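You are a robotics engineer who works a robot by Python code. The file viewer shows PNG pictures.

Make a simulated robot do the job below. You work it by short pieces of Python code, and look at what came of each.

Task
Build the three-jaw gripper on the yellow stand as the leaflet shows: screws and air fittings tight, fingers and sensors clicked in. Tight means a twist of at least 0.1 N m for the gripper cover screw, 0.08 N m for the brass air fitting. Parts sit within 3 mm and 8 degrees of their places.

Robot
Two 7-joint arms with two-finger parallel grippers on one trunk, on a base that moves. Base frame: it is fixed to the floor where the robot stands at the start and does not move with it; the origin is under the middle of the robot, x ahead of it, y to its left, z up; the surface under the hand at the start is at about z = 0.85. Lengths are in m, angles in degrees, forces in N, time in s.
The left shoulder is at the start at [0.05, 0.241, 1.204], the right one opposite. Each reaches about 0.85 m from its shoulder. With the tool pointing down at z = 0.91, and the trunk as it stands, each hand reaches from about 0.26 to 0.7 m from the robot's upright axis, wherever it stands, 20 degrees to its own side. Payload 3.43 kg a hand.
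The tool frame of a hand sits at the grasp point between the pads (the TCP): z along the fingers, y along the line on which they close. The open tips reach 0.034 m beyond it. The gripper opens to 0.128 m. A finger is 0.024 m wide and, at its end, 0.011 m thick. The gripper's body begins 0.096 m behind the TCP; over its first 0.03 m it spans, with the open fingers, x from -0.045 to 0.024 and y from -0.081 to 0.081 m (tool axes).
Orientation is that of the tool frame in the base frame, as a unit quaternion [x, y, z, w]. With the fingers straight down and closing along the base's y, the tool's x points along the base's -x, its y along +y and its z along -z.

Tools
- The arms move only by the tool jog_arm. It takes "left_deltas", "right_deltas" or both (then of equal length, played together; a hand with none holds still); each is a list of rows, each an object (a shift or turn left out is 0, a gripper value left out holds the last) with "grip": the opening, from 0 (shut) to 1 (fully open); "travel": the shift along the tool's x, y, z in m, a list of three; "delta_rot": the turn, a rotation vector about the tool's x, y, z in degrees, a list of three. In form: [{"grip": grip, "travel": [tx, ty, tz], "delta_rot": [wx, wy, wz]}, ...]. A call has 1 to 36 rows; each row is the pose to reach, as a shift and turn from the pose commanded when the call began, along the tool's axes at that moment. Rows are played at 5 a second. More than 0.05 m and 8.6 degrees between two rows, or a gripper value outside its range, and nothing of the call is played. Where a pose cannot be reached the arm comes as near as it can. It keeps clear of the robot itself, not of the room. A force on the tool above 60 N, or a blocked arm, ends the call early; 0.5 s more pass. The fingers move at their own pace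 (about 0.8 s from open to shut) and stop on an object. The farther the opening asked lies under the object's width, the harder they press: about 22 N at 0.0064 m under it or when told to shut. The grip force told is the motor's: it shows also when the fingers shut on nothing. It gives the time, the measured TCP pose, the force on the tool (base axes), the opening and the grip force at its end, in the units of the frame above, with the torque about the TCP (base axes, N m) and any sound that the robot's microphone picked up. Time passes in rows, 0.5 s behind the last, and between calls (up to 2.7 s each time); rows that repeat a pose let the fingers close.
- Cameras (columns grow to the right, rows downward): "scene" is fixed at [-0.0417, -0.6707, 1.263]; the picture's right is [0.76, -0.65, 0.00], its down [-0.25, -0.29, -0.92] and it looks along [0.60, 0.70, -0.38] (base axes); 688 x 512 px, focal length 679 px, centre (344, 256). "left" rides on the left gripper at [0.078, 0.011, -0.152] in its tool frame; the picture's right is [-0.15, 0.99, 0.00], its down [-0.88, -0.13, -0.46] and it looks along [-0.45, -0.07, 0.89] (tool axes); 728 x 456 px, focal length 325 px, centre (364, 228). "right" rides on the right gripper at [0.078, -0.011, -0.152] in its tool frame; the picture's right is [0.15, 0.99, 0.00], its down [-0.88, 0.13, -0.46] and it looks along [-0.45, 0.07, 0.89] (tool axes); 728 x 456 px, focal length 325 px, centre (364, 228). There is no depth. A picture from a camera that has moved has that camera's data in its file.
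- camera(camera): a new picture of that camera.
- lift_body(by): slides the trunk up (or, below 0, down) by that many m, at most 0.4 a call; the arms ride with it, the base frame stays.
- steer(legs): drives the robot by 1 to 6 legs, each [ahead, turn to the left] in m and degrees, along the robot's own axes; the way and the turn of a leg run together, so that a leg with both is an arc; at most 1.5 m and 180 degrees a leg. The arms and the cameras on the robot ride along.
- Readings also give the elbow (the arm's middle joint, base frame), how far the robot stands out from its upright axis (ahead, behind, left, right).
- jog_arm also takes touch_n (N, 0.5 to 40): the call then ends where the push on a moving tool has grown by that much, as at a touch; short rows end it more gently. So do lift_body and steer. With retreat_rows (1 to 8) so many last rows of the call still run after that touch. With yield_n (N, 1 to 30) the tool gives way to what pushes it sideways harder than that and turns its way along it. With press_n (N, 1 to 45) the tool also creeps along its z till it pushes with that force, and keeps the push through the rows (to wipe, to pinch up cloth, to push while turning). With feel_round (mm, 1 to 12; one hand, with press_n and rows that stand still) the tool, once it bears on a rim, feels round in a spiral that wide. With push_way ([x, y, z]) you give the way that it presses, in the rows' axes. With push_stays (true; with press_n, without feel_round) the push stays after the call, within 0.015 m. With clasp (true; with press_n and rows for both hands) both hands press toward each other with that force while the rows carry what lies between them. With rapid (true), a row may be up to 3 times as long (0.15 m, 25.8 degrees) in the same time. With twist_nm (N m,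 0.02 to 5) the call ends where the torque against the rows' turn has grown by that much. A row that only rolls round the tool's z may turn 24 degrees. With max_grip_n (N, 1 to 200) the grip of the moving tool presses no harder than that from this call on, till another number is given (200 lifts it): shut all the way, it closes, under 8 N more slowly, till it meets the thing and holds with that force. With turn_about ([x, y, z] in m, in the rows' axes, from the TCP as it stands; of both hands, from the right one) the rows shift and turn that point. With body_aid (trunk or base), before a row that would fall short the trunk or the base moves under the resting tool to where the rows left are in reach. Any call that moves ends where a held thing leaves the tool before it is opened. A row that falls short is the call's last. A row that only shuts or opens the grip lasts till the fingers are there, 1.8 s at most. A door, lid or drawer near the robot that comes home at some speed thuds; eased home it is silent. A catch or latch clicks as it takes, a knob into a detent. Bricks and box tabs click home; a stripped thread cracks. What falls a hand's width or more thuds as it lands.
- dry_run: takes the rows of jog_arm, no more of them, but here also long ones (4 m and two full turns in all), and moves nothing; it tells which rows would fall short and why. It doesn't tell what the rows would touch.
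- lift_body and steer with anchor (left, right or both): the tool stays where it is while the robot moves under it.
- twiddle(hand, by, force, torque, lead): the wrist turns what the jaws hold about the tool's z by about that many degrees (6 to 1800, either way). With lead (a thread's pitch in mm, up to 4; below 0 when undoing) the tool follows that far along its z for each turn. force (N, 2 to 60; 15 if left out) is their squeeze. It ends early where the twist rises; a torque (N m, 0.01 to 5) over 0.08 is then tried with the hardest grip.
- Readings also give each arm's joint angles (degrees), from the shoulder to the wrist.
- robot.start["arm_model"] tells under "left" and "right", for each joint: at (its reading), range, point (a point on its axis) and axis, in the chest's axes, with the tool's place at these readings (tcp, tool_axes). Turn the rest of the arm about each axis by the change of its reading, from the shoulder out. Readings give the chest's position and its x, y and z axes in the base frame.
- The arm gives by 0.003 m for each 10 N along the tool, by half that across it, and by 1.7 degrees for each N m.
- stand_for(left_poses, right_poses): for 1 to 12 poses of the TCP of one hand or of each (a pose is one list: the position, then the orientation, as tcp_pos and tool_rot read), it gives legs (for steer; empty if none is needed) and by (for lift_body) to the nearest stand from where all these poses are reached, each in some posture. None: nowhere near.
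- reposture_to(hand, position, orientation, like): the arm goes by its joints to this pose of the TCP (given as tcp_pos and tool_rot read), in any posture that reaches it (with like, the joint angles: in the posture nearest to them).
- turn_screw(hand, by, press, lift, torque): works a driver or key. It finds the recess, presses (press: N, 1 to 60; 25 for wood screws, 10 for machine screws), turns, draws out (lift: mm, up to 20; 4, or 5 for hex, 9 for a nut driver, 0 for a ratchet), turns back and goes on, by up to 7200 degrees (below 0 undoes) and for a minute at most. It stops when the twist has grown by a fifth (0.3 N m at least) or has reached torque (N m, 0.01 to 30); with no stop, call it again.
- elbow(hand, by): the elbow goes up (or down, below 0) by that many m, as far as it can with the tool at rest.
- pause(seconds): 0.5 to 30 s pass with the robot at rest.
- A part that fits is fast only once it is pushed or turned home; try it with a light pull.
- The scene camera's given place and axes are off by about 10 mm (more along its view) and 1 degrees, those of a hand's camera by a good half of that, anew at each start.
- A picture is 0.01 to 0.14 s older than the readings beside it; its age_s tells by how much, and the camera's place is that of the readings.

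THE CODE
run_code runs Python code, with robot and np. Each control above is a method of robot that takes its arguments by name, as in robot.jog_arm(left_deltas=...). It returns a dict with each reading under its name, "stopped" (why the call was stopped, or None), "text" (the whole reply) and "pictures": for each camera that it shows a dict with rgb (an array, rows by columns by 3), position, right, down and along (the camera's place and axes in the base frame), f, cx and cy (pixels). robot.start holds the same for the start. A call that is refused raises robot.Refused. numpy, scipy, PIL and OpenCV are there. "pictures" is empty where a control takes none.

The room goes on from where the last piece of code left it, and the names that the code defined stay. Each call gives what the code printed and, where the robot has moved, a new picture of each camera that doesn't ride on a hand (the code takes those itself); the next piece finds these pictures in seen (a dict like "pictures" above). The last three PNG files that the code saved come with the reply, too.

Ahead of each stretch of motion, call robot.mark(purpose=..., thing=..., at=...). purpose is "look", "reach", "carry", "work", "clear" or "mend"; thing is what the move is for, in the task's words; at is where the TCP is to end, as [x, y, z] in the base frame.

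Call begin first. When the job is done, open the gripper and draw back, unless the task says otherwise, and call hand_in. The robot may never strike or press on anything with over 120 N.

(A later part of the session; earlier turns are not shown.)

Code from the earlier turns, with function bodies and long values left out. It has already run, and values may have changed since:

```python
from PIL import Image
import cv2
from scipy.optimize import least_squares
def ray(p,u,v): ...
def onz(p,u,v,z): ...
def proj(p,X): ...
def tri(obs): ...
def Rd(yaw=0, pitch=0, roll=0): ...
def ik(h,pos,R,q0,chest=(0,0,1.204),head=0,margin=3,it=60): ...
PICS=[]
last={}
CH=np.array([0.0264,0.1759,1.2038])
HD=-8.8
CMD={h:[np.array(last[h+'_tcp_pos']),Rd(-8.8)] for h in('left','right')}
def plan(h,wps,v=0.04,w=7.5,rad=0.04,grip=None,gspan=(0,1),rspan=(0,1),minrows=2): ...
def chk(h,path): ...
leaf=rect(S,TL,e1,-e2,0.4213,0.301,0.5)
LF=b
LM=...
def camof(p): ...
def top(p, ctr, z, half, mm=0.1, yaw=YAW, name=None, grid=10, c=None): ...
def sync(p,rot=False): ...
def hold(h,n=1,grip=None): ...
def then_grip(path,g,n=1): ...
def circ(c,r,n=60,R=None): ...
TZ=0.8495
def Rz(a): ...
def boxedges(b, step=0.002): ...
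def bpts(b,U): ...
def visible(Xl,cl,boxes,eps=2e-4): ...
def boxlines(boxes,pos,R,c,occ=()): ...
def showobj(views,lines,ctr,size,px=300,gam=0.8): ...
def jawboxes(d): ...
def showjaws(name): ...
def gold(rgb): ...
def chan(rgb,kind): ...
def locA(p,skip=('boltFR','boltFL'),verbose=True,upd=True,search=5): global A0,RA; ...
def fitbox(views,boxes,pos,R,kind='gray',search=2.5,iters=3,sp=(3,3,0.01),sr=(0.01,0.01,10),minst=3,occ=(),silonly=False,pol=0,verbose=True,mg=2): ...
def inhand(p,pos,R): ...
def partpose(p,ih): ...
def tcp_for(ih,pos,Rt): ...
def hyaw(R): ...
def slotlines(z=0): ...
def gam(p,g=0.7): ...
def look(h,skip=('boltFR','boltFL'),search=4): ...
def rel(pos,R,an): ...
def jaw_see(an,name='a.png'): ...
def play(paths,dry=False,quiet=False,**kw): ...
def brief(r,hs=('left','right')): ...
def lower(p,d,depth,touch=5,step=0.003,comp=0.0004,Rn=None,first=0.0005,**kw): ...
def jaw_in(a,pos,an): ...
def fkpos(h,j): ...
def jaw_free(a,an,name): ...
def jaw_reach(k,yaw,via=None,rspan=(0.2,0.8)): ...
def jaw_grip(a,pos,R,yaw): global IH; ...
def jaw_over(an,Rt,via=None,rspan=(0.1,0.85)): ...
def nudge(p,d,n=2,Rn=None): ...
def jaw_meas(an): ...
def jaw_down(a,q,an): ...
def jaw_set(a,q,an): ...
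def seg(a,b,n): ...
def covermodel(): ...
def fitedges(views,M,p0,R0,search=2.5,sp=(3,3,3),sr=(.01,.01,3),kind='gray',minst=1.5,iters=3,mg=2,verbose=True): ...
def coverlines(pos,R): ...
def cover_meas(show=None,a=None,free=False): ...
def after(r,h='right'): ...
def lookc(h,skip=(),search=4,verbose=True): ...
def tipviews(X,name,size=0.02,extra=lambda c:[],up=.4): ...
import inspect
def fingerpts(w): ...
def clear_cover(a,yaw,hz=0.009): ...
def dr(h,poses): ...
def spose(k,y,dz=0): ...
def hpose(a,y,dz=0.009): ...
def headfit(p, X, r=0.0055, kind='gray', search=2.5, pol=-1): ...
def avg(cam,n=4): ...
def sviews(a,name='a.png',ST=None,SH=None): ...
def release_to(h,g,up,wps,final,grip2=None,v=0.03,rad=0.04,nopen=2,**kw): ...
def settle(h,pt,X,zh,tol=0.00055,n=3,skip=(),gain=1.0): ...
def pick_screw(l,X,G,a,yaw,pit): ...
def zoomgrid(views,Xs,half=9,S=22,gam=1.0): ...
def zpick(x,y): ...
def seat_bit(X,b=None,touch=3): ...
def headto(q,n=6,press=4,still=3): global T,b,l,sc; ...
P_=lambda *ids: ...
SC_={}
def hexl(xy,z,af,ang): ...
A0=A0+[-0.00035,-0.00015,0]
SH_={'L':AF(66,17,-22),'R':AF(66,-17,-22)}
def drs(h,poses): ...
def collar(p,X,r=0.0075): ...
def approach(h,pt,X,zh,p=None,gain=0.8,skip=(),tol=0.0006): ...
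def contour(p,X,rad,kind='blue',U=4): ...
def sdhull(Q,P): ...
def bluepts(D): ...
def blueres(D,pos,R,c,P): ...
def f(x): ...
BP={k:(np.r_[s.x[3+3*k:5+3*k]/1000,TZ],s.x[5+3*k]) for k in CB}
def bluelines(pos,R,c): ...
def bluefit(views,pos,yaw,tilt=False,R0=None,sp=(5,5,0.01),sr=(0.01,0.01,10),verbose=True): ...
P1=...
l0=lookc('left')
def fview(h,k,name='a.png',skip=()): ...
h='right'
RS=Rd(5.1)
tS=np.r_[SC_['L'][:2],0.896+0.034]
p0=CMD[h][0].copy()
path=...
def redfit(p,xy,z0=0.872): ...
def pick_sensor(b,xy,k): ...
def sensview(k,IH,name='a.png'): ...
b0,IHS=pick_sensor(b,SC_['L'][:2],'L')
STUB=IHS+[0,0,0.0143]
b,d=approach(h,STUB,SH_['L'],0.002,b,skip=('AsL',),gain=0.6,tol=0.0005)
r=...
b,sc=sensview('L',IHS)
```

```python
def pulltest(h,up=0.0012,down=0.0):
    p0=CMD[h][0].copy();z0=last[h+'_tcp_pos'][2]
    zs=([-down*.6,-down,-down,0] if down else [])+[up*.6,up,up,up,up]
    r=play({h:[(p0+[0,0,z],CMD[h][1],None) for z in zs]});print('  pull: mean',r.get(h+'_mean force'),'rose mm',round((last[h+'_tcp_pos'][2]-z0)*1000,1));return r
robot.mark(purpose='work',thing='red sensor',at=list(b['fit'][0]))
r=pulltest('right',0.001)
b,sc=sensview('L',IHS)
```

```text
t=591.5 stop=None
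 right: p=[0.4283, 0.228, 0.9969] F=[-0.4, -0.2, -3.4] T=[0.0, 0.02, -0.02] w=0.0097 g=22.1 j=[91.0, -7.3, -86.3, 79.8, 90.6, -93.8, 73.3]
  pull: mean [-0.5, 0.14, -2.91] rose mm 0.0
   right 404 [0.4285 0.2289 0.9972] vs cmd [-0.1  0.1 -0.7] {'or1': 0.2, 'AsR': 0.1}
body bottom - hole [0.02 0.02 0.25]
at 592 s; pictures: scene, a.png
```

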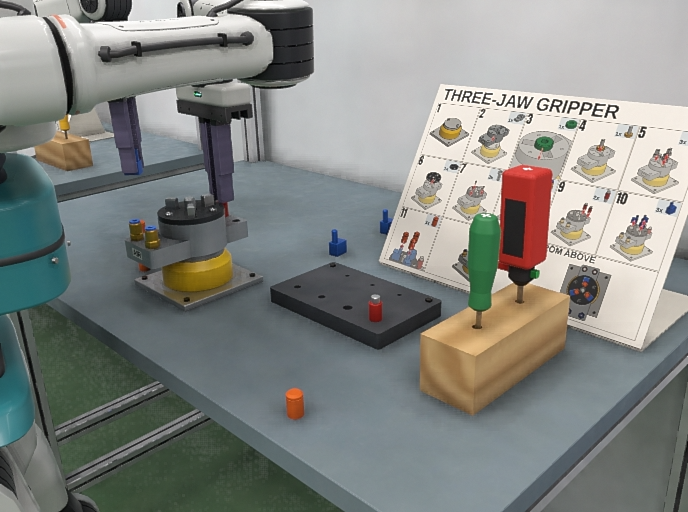

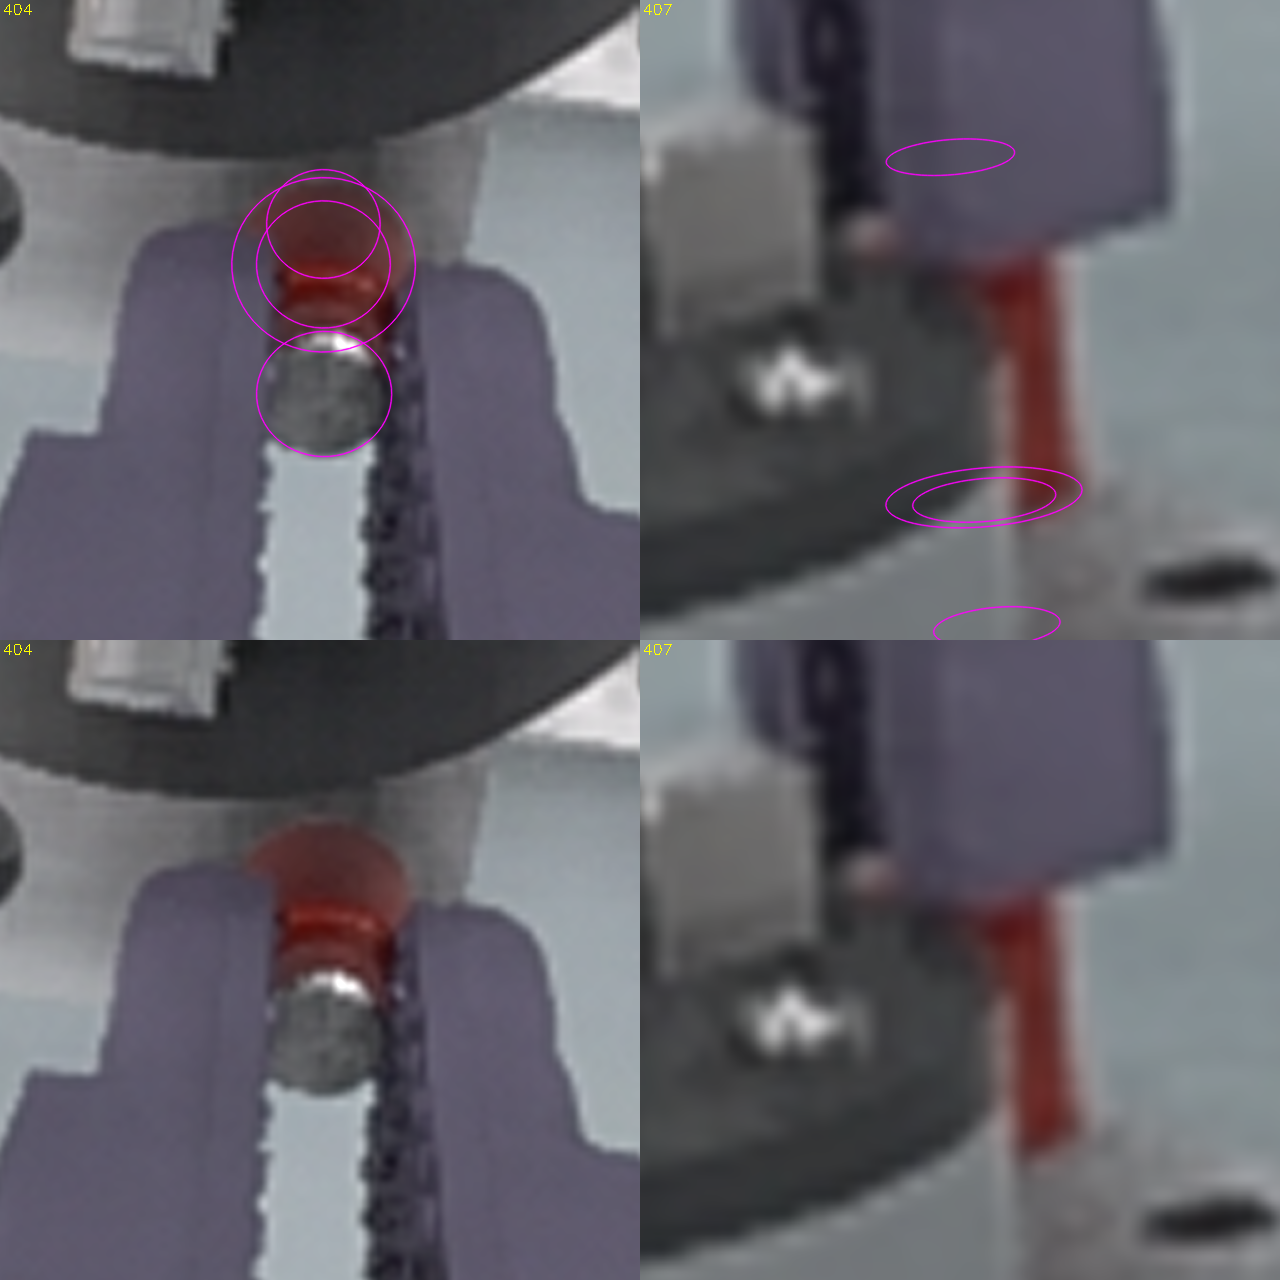

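```python
LM.pop('AsL',None)
tS=np.r_[SC_['R'][:2],0.896+0.034]
robot.mark(purpose='reach',thing='second red sensor',at=list(tS))
p0=CMD[h][0].copy()
path=release_to(h,0.022/0.128,(0.004,0.012),[p0+[0,0,0.035],np.array([0.45,0.02,1.02]),tS+[0,0,0.06]],(tS+[0,0,0.016],RS),rad=0.04,v=0.03)
chk(h,path);r=play({h:path},dry=True)
if 'short' not in r['text']:
    r=play({h:path});print(last['right_elbow'])
    b=lookc('right');xy,e=redfit(b,SC_['R'][:2]);print(xy,e,b['fit'][0])
    S0=np.r_[xy,0.872]
    Image.fromarray(showobj([b],lambda c:[circ(S0+[0,0,z],rr) for z,rr in((0,.0085),(0.023,.0085),(0.031,.0055))],S0+[0,0,.016],0.03,px=600)).save('a.png')
```

```text
ik worst mm 0.1 min [ 84.  -7. -86.  80.  86. -98.  43.] max [ 94.  45. -83. 102.  93. -91.  73.] end [ 84.  45. -86. 102.  86. -91.  43.]
20 rows: every row is in reach
t=596.1 stop=None
 right: p=[0.4539, -0.0981, 0.9484] F=[-0.4, -0.1, 0.4] T=[-0.05, 0.01, 0.04] w=0.0217 g=0.0 j=[82.4, 44.2, -84.9, 101.3, 84.7, -91.1, 43.0]
[0.2397, -0.3087, 1.1793]
   right 408 [ 0.4538 -0.0986  0.9479] vs cmd [-0.6 -1.5  1.9] {'boltFR': 0.1}
[ 0.4546 -0.0977] 0.23146569378320692 [ 0.4538 -0.0986  0.9479]
at 596 s; pictures: scene, a.png
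```

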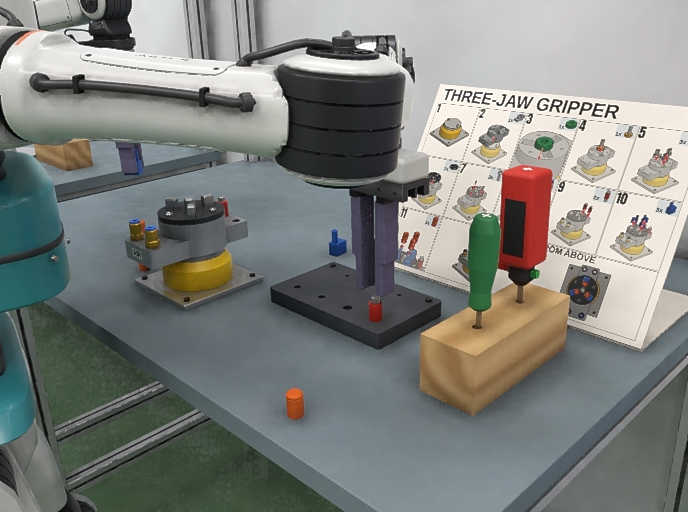

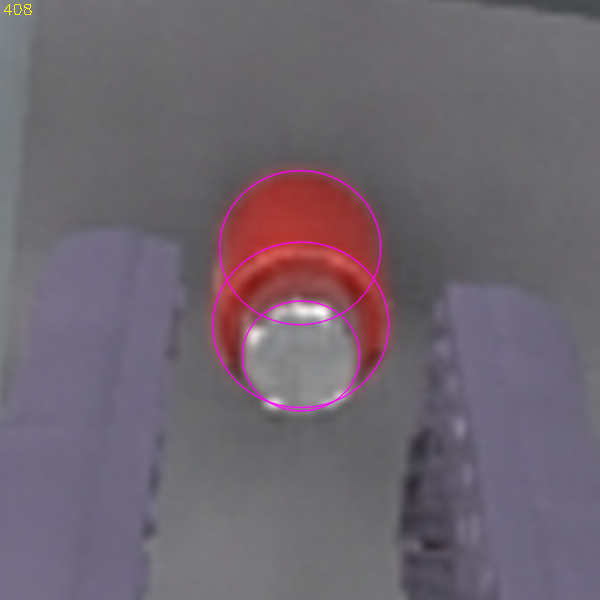

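```python
src=inspect.getsource(pick_sensor).replace("t=np.r_[xy,0.9302]","t=np.r_[xy,0.9318]").replace("t1=SH_[k]+[0,0,0.026]","t1=SH_[k]+[0,0,0.022]")
exec(src)
b0,IHS=pick_sensor(b,SC_['R'][:2],'R')
if IHS is not None:
    b,sc=sensview('R',IHS)
```

```text
sensor [ 0.4546 -0.0977] 0.23146569378320692
t=598.1 stop=None
 right: p=[0.4536, -0.096, 0.9321] F=[0.3, 0.4, 0.6] T=[0.0, 0.0, -0.02] w=0.0096 g=22.1 j=[80.8, 43.6, -85.5, 100.6, 83.2, -89.6, 42.9]
   right 409 [ 0.4552 -0.096   0.9318] vs cmd [ 0.6  1.7 -0. ] {'boltFR': 0.0}
in hand [ 0.0007 -0.0002  0.0598] 0.14226882818246622
ik worst mm 0.1 min [  82.   -1.  -85.   85.   84. -101.   43.] max [ 96.  44. -80. 101.  96. -90.  73.] end [ 93.  -1. -84.  85.  92. -96.  73.]
21 rows: every row is in reach
t=602.4 stop=None
 right: p=[0.43, 0.1965, 1.0173] F=[-0.8, 0.0, 0.3] T=[0.0, -0.01, -0.01] w=0.0096 g=21.8 j=[92.7, -1.5, -84.5, 84.8, 92.5, -95.8, 72.8]
   right 410 [0.4302 0.1959 1.0171] vs cmd [-0.6  0.8 -2.2] {'boltFR': 0.1, 'or1': 0.1, 'trR': 0.1}
body bottom - hole [-0.91  0.56 19.85]
at 602 s; pictures: scene, a.png
```

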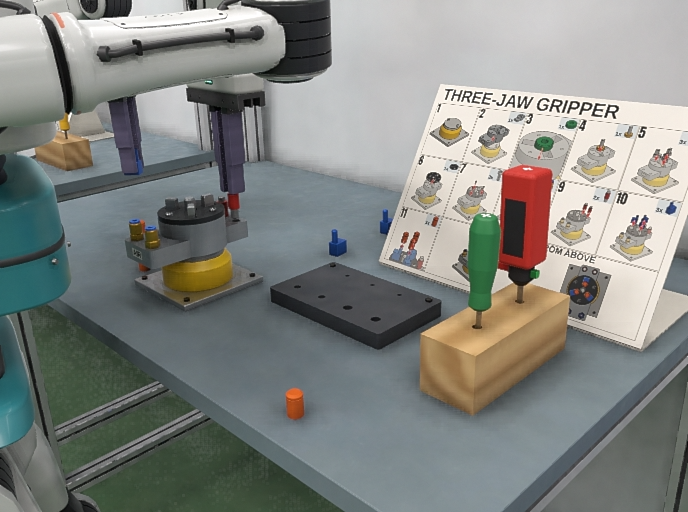

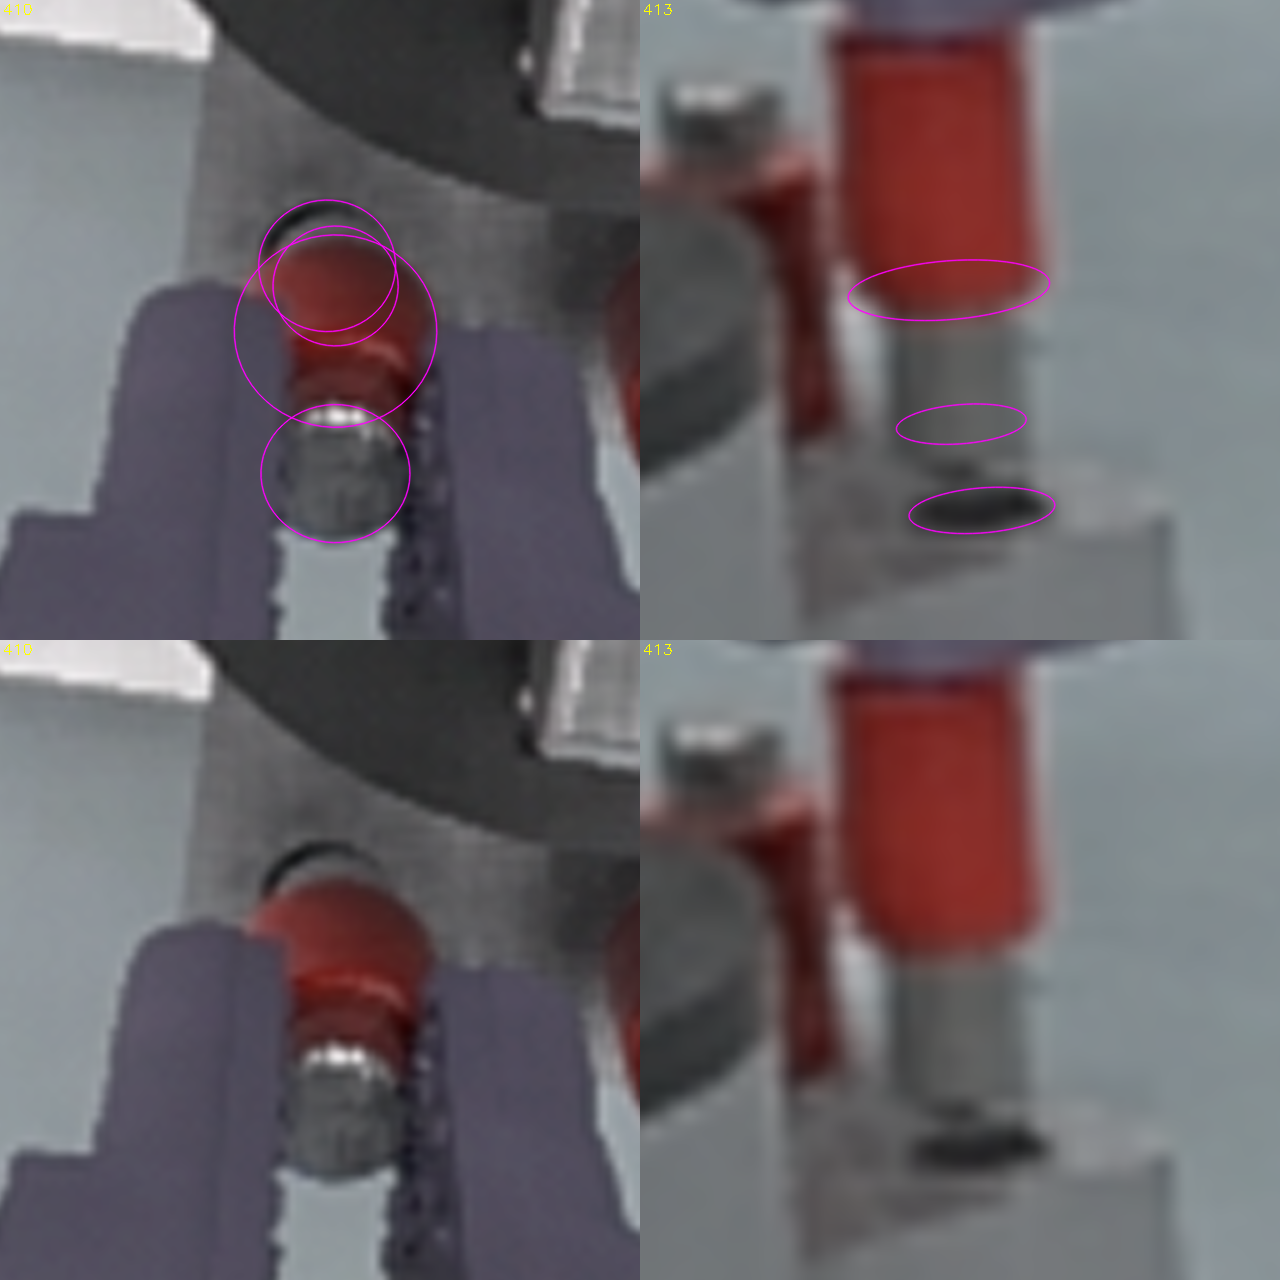

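```python
STUB=IHS+[0,0,0.0155]
b,d=settle(h,STUB,SH_['R'],0.002,tol=0.0005,n=2,gain=0.9,skip=('AsR',))
if np.linalg.norm(d[:2])<0.0008:
    r=lower(b,d*0.5,-d[2]+0.0175,touch=4,step=0.002,comp=0.0,first=0.001)
    if 'snap' in r['text']:
        robot.mark(purpose='work',thing='second red sensor',at=list(CMD[h][0]));r=pulltest('right',0.001)
b,sc=sensview('R',IHS)
```

```text
right 414 [0.4302 0.1959 1.0169] vs cmd [-0.6  0.7 -2.3] {'boltFR': 0.0, 'or1': 0.1, 'trR': 0.0}
  err mm [-0.95  0.48  4.17]
  nudge mm [ 0.85 -0.43 -1.  ]
   right 415 [0.431  0.1951 1.0174] vs cmd [-0.  -0.4  1.5] {'boltFR': 0.1, 'or1': 0.1, 'trR': 0.0}
  err mm [-0.1  -0.26  4.66]
  shift mm [0.05 0.13 0.  ]
t=606.0 stop=stopped in row 12 (right hand): the force on the tool changed by as much as was asked; the commanded pose now lies on the row's line, as far along as the tool got
 right: p=[0.4308, 0.195, 0.9989] F=[-0.5, 0.8, -1.9] T=[0.07, -0.01, 0.0] w=0.0097 g=22.5 j=[90.8, -1.1, -85.9, 85.3, 90.7, -94.2, 72.7]
 heard: snap
t=607.1 stop=None
 right: p=[0.4308, 0.195, 0.999] F=[-1.4, 0.1, -3.4] T=[0.01, 0.01, 0.02] w=0.0097 g=21.9 j=[90.8, -1.2, -85.8, 85.2, 90.7, -94.3, 72.6]
  pull: mean [-0.65, 0.55, -2.52] rose mm 0.1
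   right 416 [0.4313 0.1949 0.9981] vs cmd [ 0.2 -0.3 -1.8] {'boltFR': 0.1, 'or1': 0.2, 'trR': 0.0}
body bottom - hole [ 0.17 -0.43  0.9 ]
at 607 s; pictures: scene, a.png
```

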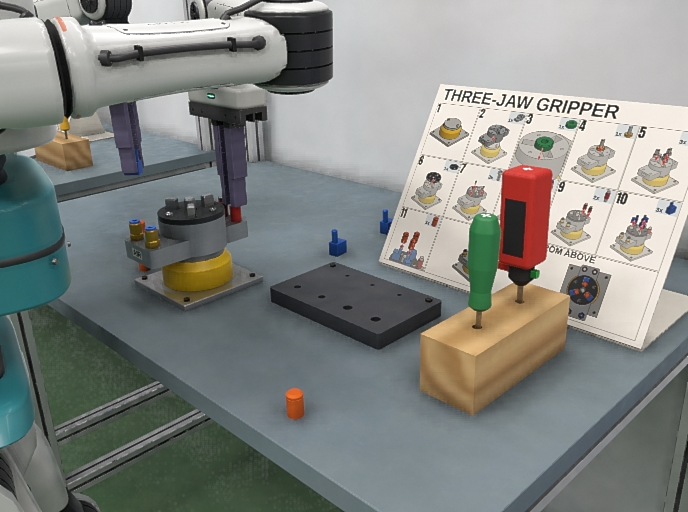

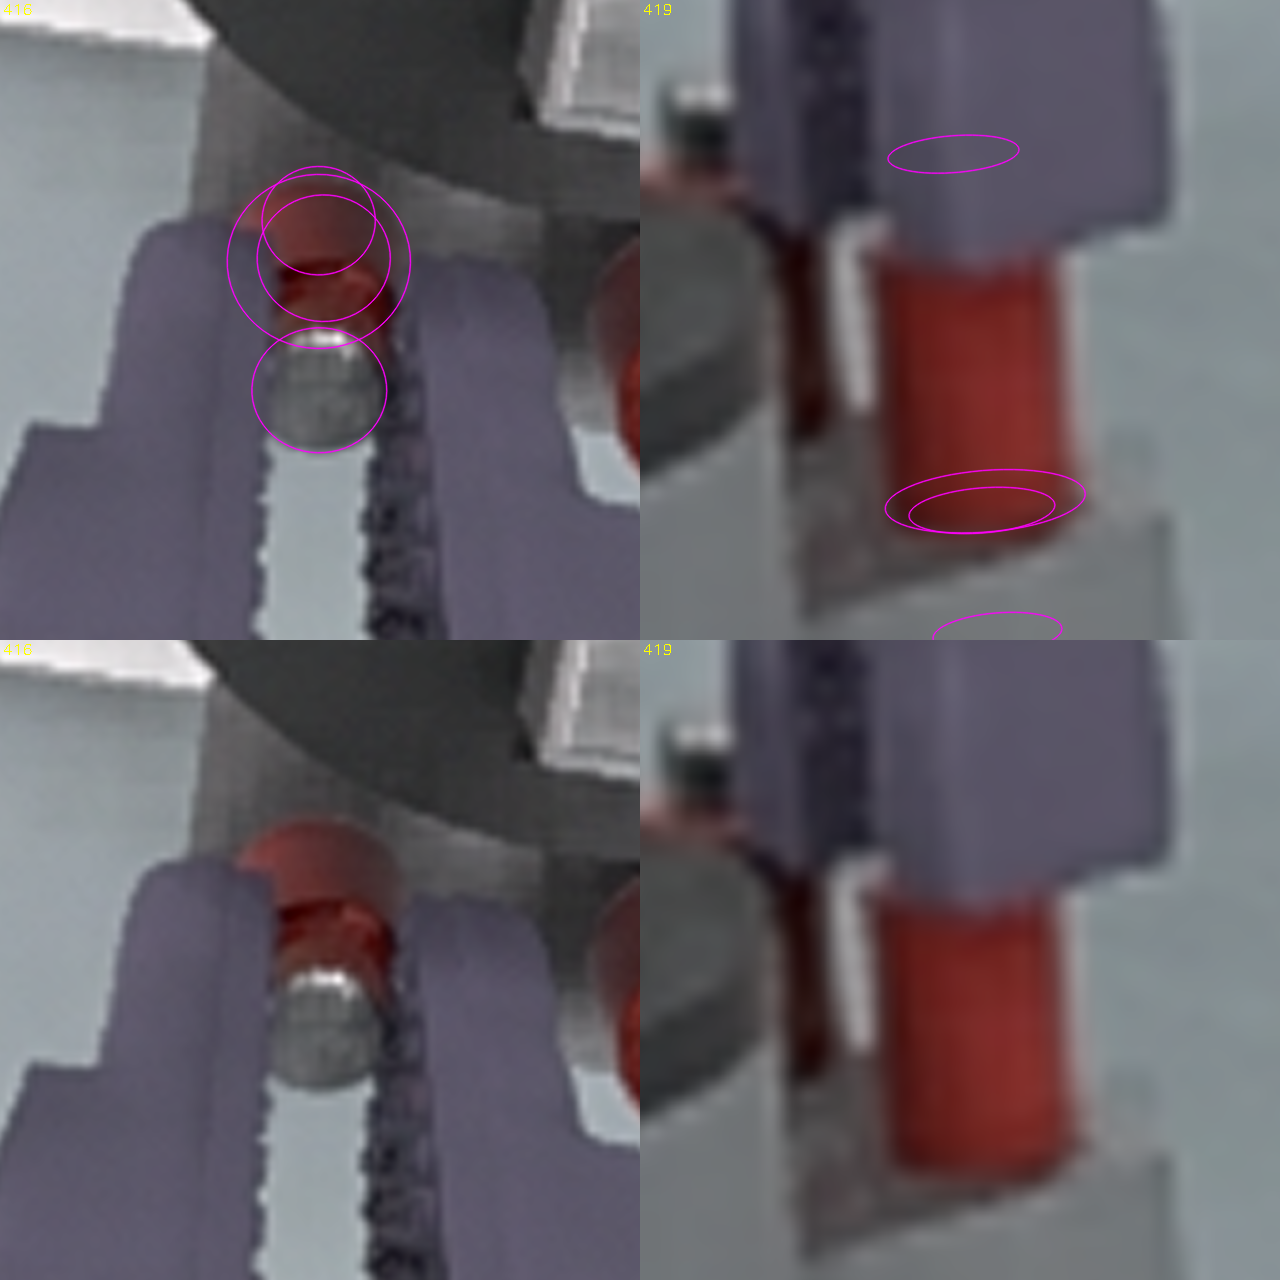

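```python
LM.pop('AsR',None)
print(LF);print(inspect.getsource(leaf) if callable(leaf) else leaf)
ims=[top(PICS[i],A0,A0[2]+0.0225,0.046,mm=0.1,yaw=5.1,grid=0) for i in(399,415)]
for im in ims:
    for an in(0,120,240):
        B=Rz(an).apply([[30+x*7.5,y*4.8,0] for x,y in((1,1),(1,-1),(-1,-1),(-1,1))]);cv2.polylines(im,[np.int32(np.round(np.stack([460-10*B[:,1],460-10*B[:,0]],1)))],True,(255,0,255),1)
    cv2.circle(im,(460,460),3,(255,0,255),1)
Image.fromarray(np.hstack(ims)).save('a.png')
l=lookc('left');la=avg('left',4);la['fit']=l['fit']
P1g,R1g=bluefit([l0],P1+[0.001,0.002,0],-31.9);IHB=inhand(l0,P1g,R1g);print(IHB[0])
Pn,Rn=partpose(l,IHB)
Image.fromarray(np.vstack([showobj([la,PICS[400]],f,Pn+[0,0,.02],0.032,px=700) for f in(lambda c:bluelines(Pn,Rn,c),lambda c:[])])).save('b.png')
```

```text
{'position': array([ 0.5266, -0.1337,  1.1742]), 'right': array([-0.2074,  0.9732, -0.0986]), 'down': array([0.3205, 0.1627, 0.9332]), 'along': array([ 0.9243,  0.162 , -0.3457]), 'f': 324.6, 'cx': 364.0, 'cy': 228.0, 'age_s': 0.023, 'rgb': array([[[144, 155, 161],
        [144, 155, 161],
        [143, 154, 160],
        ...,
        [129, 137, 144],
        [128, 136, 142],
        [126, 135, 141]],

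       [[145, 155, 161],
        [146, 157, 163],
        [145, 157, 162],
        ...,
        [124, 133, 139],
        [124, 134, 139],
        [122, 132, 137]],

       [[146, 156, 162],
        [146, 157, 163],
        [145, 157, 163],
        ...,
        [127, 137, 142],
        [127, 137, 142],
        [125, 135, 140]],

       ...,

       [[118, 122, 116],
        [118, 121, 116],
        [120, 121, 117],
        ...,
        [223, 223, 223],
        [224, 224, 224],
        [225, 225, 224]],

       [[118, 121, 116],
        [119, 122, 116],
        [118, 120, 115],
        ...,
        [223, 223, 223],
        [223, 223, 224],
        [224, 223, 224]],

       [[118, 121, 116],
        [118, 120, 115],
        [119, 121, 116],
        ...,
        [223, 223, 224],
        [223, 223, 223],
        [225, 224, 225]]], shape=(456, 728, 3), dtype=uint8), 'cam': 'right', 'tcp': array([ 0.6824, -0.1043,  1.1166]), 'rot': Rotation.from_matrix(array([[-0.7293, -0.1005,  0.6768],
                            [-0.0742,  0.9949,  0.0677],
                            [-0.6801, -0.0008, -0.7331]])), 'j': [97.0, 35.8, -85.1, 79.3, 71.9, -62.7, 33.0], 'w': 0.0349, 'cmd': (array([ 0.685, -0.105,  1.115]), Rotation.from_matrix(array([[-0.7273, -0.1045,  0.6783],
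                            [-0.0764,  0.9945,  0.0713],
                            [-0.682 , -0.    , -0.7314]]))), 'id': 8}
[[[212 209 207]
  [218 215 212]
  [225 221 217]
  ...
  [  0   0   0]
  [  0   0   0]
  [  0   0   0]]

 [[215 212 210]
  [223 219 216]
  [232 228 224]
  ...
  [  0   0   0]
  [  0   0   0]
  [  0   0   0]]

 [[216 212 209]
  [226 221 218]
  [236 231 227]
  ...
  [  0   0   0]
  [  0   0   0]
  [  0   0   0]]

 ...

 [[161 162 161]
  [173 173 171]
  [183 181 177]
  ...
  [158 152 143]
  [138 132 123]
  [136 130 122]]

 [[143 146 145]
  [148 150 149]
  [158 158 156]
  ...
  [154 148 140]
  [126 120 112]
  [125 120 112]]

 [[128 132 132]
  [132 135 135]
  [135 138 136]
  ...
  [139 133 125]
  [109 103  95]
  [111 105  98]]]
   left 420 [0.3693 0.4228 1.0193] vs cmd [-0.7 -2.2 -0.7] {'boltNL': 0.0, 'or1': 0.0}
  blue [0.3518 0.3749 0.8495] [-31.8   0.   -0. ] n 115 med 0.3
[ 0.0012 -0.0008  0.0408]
at 607 s; pictures: a.png, b.png
```

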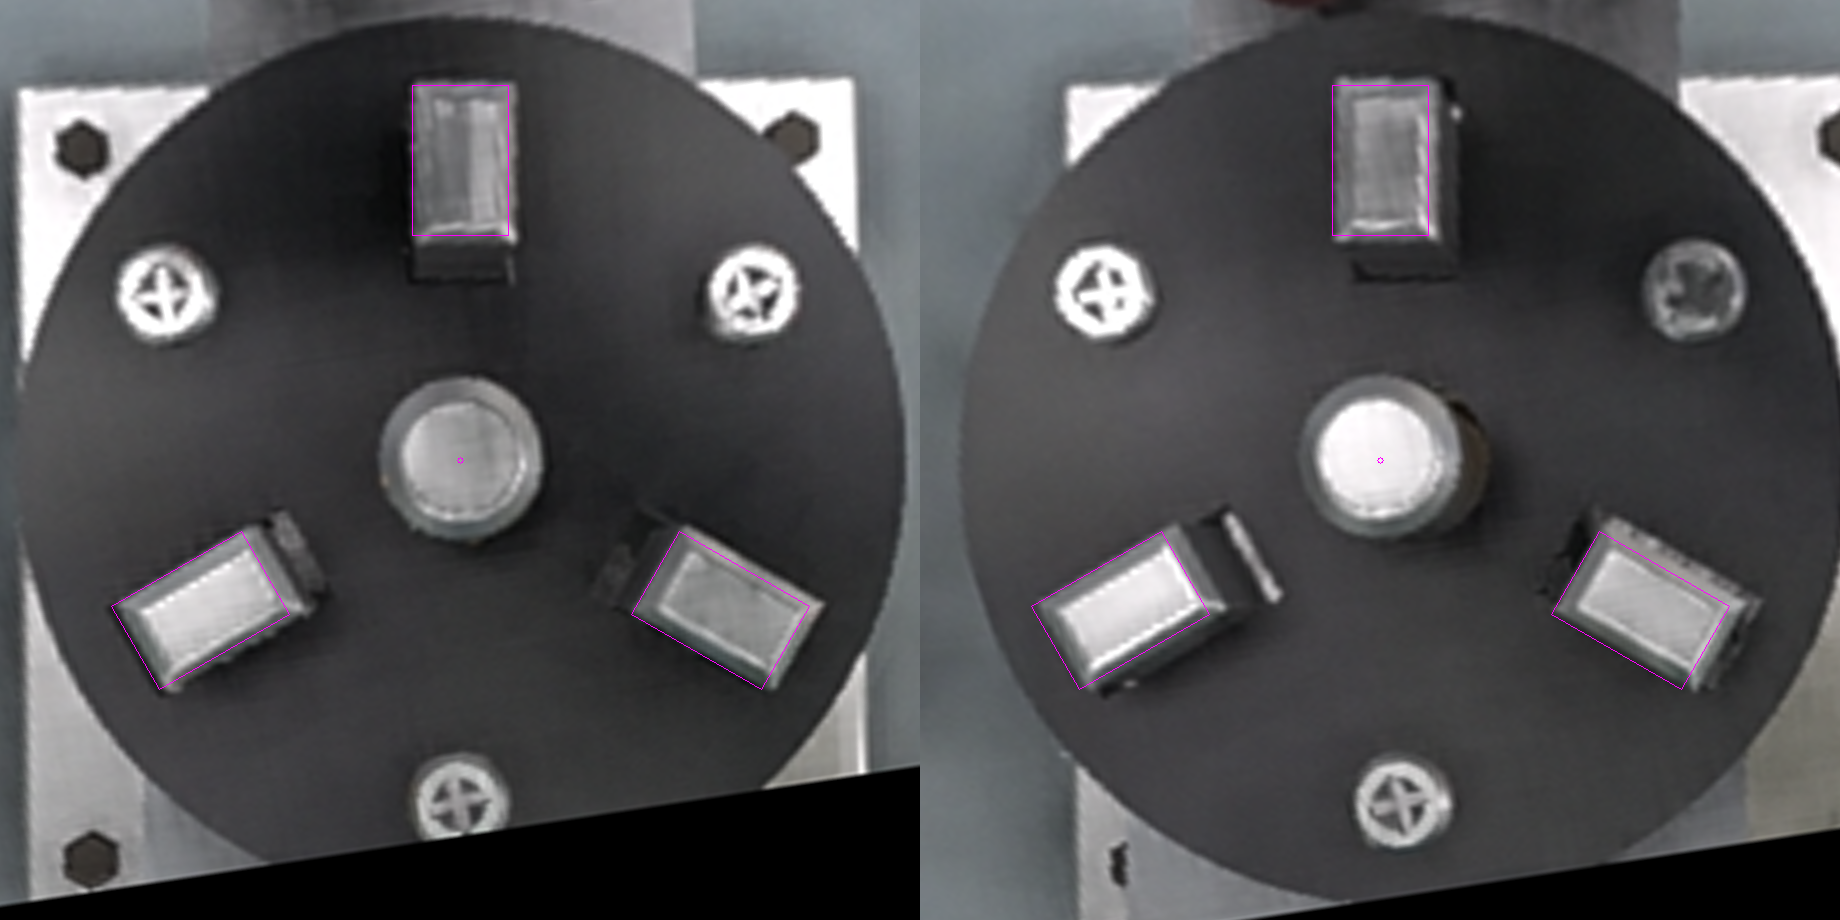

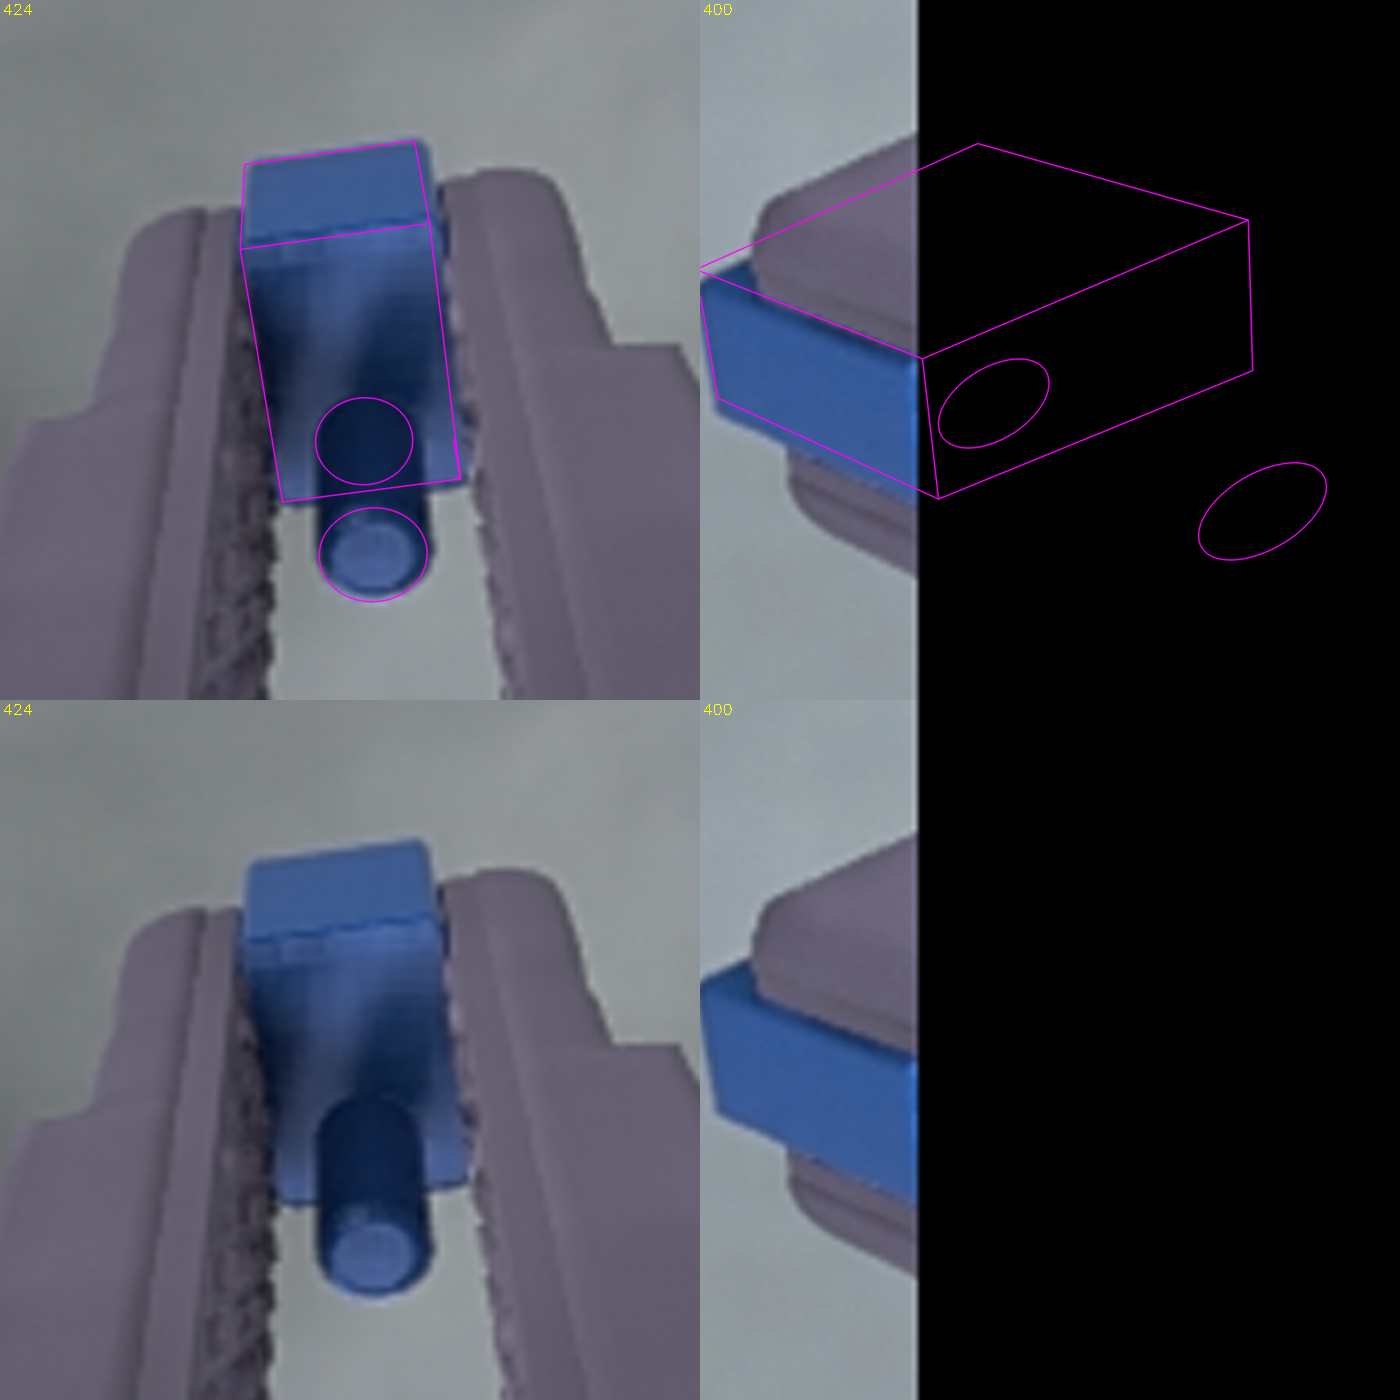

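```python
POST={a:A0+Rz(5.1).apply([x/1000,y/1000,0.0225]) for a,(x,y) in {0:(30.0,-0.55),120:(-14.8,25.6),240:(-14.7,-26.55)}.items()}
DB=np.array([26,18,22.3,7.5,4.9,43])/1000
def hb(p,box): 
    return lambda c:boxlines([box],p['fit'][0],p['fit'][1],c)
p=PICS[354];s_=PICS[357]
L=lambda c:hb(p,[-.045,.024,-.081,.081,-.126,-.096])(c)+hb(p,[-.012,.012,-.019,.019,-.096,.034])(c)
p2=PICS[318];s2=PICS[322]
L2=lambda c:hb(p2,[-.045,.024,-.081,.081,-.126,-.096])(c)
Image.fromarray(np.hstack([showobj([s_],L,p['fit'][0]+[0,0,.1],0.12,px=800),showobj([s2],L2,p2['fit'][0]+[0,0,.11],0.12,px=800)])).save('a.png')
for i,uv in((133,(568.5,132.5)),(171,(650,24)),(319,(569,241.5)),(176,(489,255))):print(onz(camof(PICS[i]),*uv,TZ))
X,e=tri([(camof(PICS[201]),*np.array((443,84.5))),(camof(PICS[201]),443,84.5)]) if False else (None,None)
# the leaflet's left edge: intersect the planes of sight of the edge in two pictures
def plane(c,a,b_):
    o,d1=ray(c,*a);_,d2=ray(c,*b_);n=np.cross(d1,d2);return n/np.linalg.norm(n),o
n1,o1=plane(camof(PICS[171]),(650,24),(727,62));n2,o2=plane(camof(PICS[201]),(380,262),(442,85));n3,o3=plane(camof(PICS[176]),(489,255),(540,312))
for z in(0.85,0.95,1.0,1.05,1.1):
    N=np.array([n1,n2,n3]);rhs=np.array([n1@o1,n2@o2,n3@o3])-N[:,2]*z;s=np.linalg.lstsq(N[:,:2],rhs,rcond=None);print(z,s[0],np.sqrt(s[1]))
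```

```text
[0.619  0.0769 0.8495]
[0.6187 0.0774 0.8495]
[0.6187 0.0766 0.8495]
[0.62   0.0747 0.8495]
0.85 [0.6156 0.0767] [0.]
0.95 [0.671  0.0793] [0.0017]
1.0 [0.6987 0.0806] [0.0026]
1.05 [0.7264 0.082 ] [0.0035]
1.1 [0.7541 0.0833] [0.0044]
at 607 s; pictures: a.png
```

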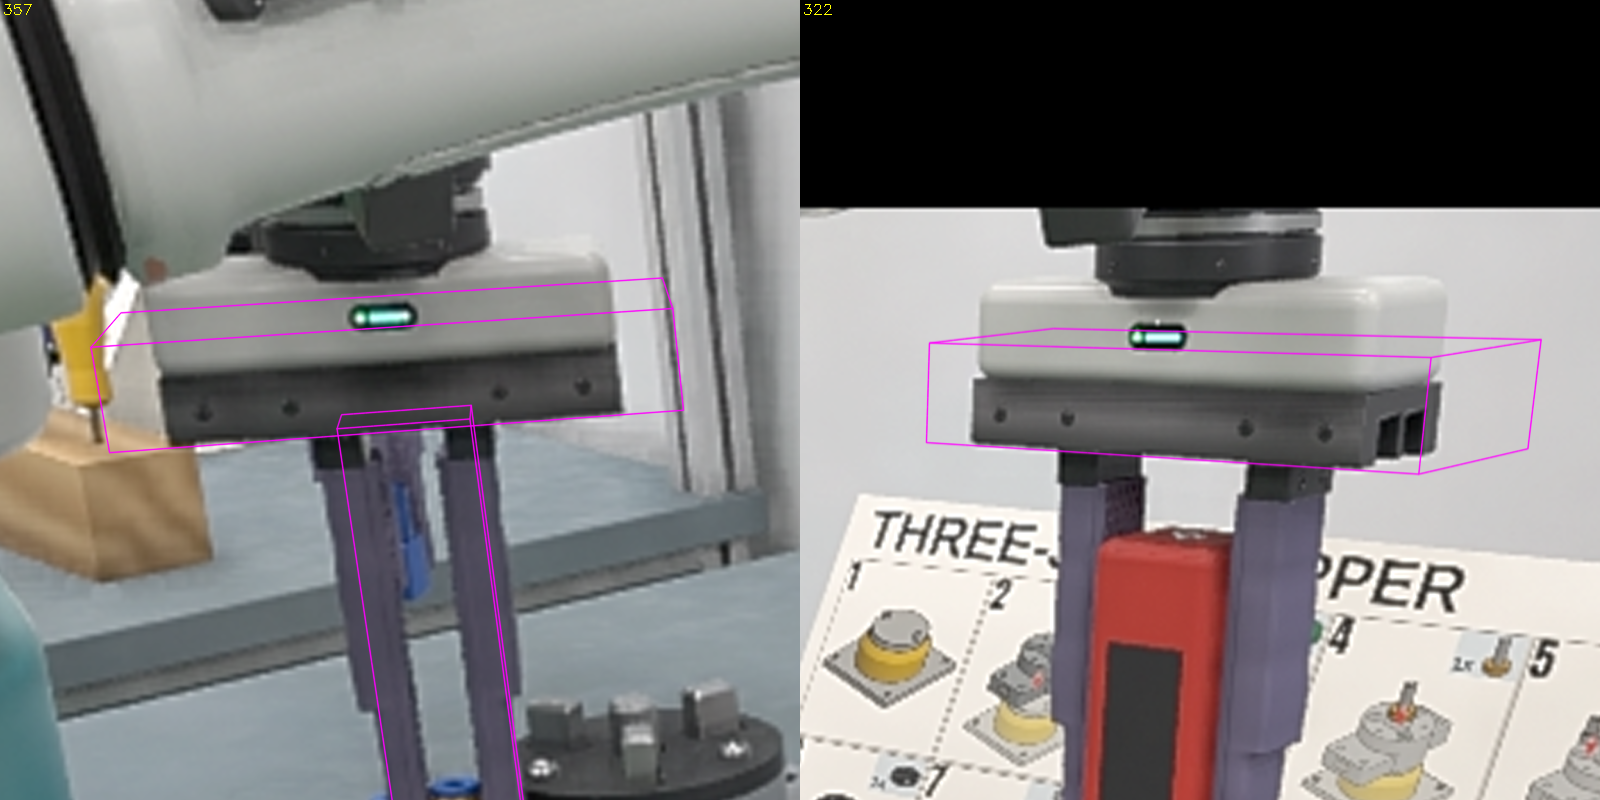

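```python
qr=np.array(last['right_joint angles']);ql=np.array(last['left_joint angles'])
def bpose(k,yaw,pit,dz=0):
    R=Rd(yaw,pit);tipc=BP[k][0]+[0,0,0.0055+0.012*np.sin(np.radians(pit))+dz];return tipc-R.apply([0,0,0.034]),R
for pit in(0,5,10,15):
    q,e=ik('right',*bpose(2,13.9,pit),qr,chest=CH,head=HD);print('right blue2',pit,round(e*1000,1),np.round(q))
for pit in(10,15,20,25):
    q,e=ik('left',*bpose(3,15.3,pit),np.array([84,20,-88,60,80,-85,80.]),chest=CH,head=HD);print('left blue3',pit,round(e*1000,1),np.round(q))
for pit in(15,20):
    R=Rd(-114.9,pit);print(ik('left',POST[240]+[0,0,-0.005]-R.apply([0,0,.034]),R,ql,chest=CH,head=HD))
```

```text
right blue2 0 1.3 [ 81. -20. -90.  22.  84. -83.  20.]
right blue2 5 0.0 [ 82. -11. -92.  41.  82. -79.  30.]
right blue2 10 0.0 [ 82.  -5. -92.  54.  78. -76.  38.]
right blue2 15 0.0 [ 81.  -1. -93.  63.  73. -72.  44.]
left blue3 10 13.8 [ 82. -11. -90.   5.  81. -75.  42.]
left blue3 15 0.0 [ 82.  -4. -91.  22.  75. -73.  53.]
left blue3 20 0.1 [ 82.   2. -93.  38.  70. -72.  64.]
left blue3 25 0.0 [ 82.   5. -96.  47.  64. -71.  73.]
(array([ 85.2272,  37.333 , -77.8856, 125.3089,  96.9044, -85.4524, -18.1287]), np.float64(4.2590916018778356e-07))
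(array([ 83.6175,  41.6452, -77.4631, 125.87  ,  98.5268, -80.9596, -22.2923]), np.float64(6.746555951410567e-05))
at 607 s; pictures: none, as the robot has not moved
```

```python
def blue_inhand(p,IH0,sp=(2,2,0.01),sr=(0.01,0.01,0.01)):
    # refit the held blue finger along the hand's x and y only
    pos,R=partpose(p,IH0);P,R=bluefit([p],pos,None,R0=R,sp=sp,sr=sr);return inhand(p,P,R)
IHB=(np.array([0.0012,-0.0002,0.0408]),Rd(0).inv()*Rz(0))
IHB=blue_inhand(la,IHB);print(IHB[0],np.round((l['fit'][1]*IHB[1]).as_euler('ZYX',degrees=True),1),hyaw(l['fit'][1]))
PO=np.array([-0.0012,0,0])
pk=lambda IH:IH[0]+IH[1].apply(PO)
RP=Rd(-54.9);tP=POST[120]+[0,0,0.007]-RP.apply(pk(IHB))
robot.mark(purpose='carry',thing='blue finger',at=list(tP-[0,0,0.021]))
sync(l)
pl=hold('left',5)+plan('left',[np.r_[tP[0]+0.01,tP[1]+0.07,1.06],tP+[0,0,0.025],(tP,RP)],v=0.025,rad=0.03);pl+=[pl[-1]]
t2,R2=bpose(2,13.9,8,0.028);p0=CMD['right'][0].copy()
pr=release_to('right',0.02/0.128,(0.004,0.012),[p0+[0,0,0.035],np.array([0.56,0.16,1.02]),t2+[0,0,0.05]],(t2,R2),rad=0.04,v=0.03,grip2=0.031/0.128)
print(len(pl),len(pr));chk('left',pl);chk('right',pr)
r=play({'left':pl,'right':pr},dry=True)
def blueview(h,a,IH,name='a.png'):
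    p=lookc(h);sc=avg('scene',3);Pn,Rn=partpose(p,IH);K=Pn+Rn.apply(PO);print('pocket - post mm',np.round((K-POST[a])*1000,2),'part ypr',np.round(Rn.as_euler('ZYX',degrees=True),1))
    L=lambda c:bluelines(Pn,Rn,c)+boxlines([[-.008,.008,-.005,.005,-.0152,0]],POST[a],Rz(5.1+a),c)
    Image.fromarray(np.vstack([showobj([p,sc],f,POST[a]+[0,0,.012],0.032,px=640) for f in(L,lambda c:[])])).save(name);return p,sc
if 'short' not in r['text']:
    r=play({'left':pl,'right':pr})
    l,sc=blueview('left',120,IHB)
    b=lookc('right');P2,R2p=bluefit([b],*BP[2])
    Image.fromarray(showobj([b],lambda c:bluelines(P2,R2p,c),P2+[0,0,.02],0.04,px=700)).save('b.png')
    Image.fromarray(l['rgb']).resize((1456,912),Image.BICUBIC).save('c.png')
```

```text
blue [0.3697 0.4237 0.9785] [-45.   -0.6   1. ] n 118 med 0.42
[0.0008 0.0002 0.0408] [-45.   -0.6   1. ] -44.98856684249199
18 15
ik worst mm 0.1 min [  89.   34.  -80.  128.   99. -101.   23.] max [ 96.  78. -75. 137. 106. -97.  50.] end [ 94.  34. -80. 129. 100. -97.  49.]
ik worst mm 0.1 min [ 84.  -7. -91.  50.  81. -97.  35.] max [ 94.  -1. -83.  86.  93. -80.  73.] end [ 84.  -7. -91.  51.  81. -80.  35.]
18 rows: every row is in reach
t=611.4 stop=None
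 left: p=[0.3471, 0.2287, 1.029] F=[0.3, -0.6, -1.0] T=[0.0, 0.01, 0.02] w=0.0173 g=22.3 j=[92.6, 34.1, -80.1, 129.3, 98.2, -97.8, 49.8]
 right: p=[0.5926, 0.1587, 0.9187] F=[0.0, -0.5, 1.1] T=[-0.01, 0.02, 0.01] w=0.0307 g=0.1 j=[83.3, -7.2, -89.8, 49.9, 79.6, -80.3, 35.2]
   left 425 [0.3469 0.2289 1.0284] vs cmd [ 0.2  0.6 -1.3] {'boltNL': 0.2, 'boltFL': 0.1, 'or1': 0.4}
pocket - post mm [0.82 0.75 5.66] part ypr [-54.8  -0.3   0.9]
   right 429 [0.5929 0.1578 0.9187] vs cmd [0.7 0.3 0.3] {}
  blue [0.5978 0.1586 0.8495] [-164.9   -0.    -0. ] n 140 med 0.28
at 611 s; pictures: scene, a.png, b.png, c.png
```

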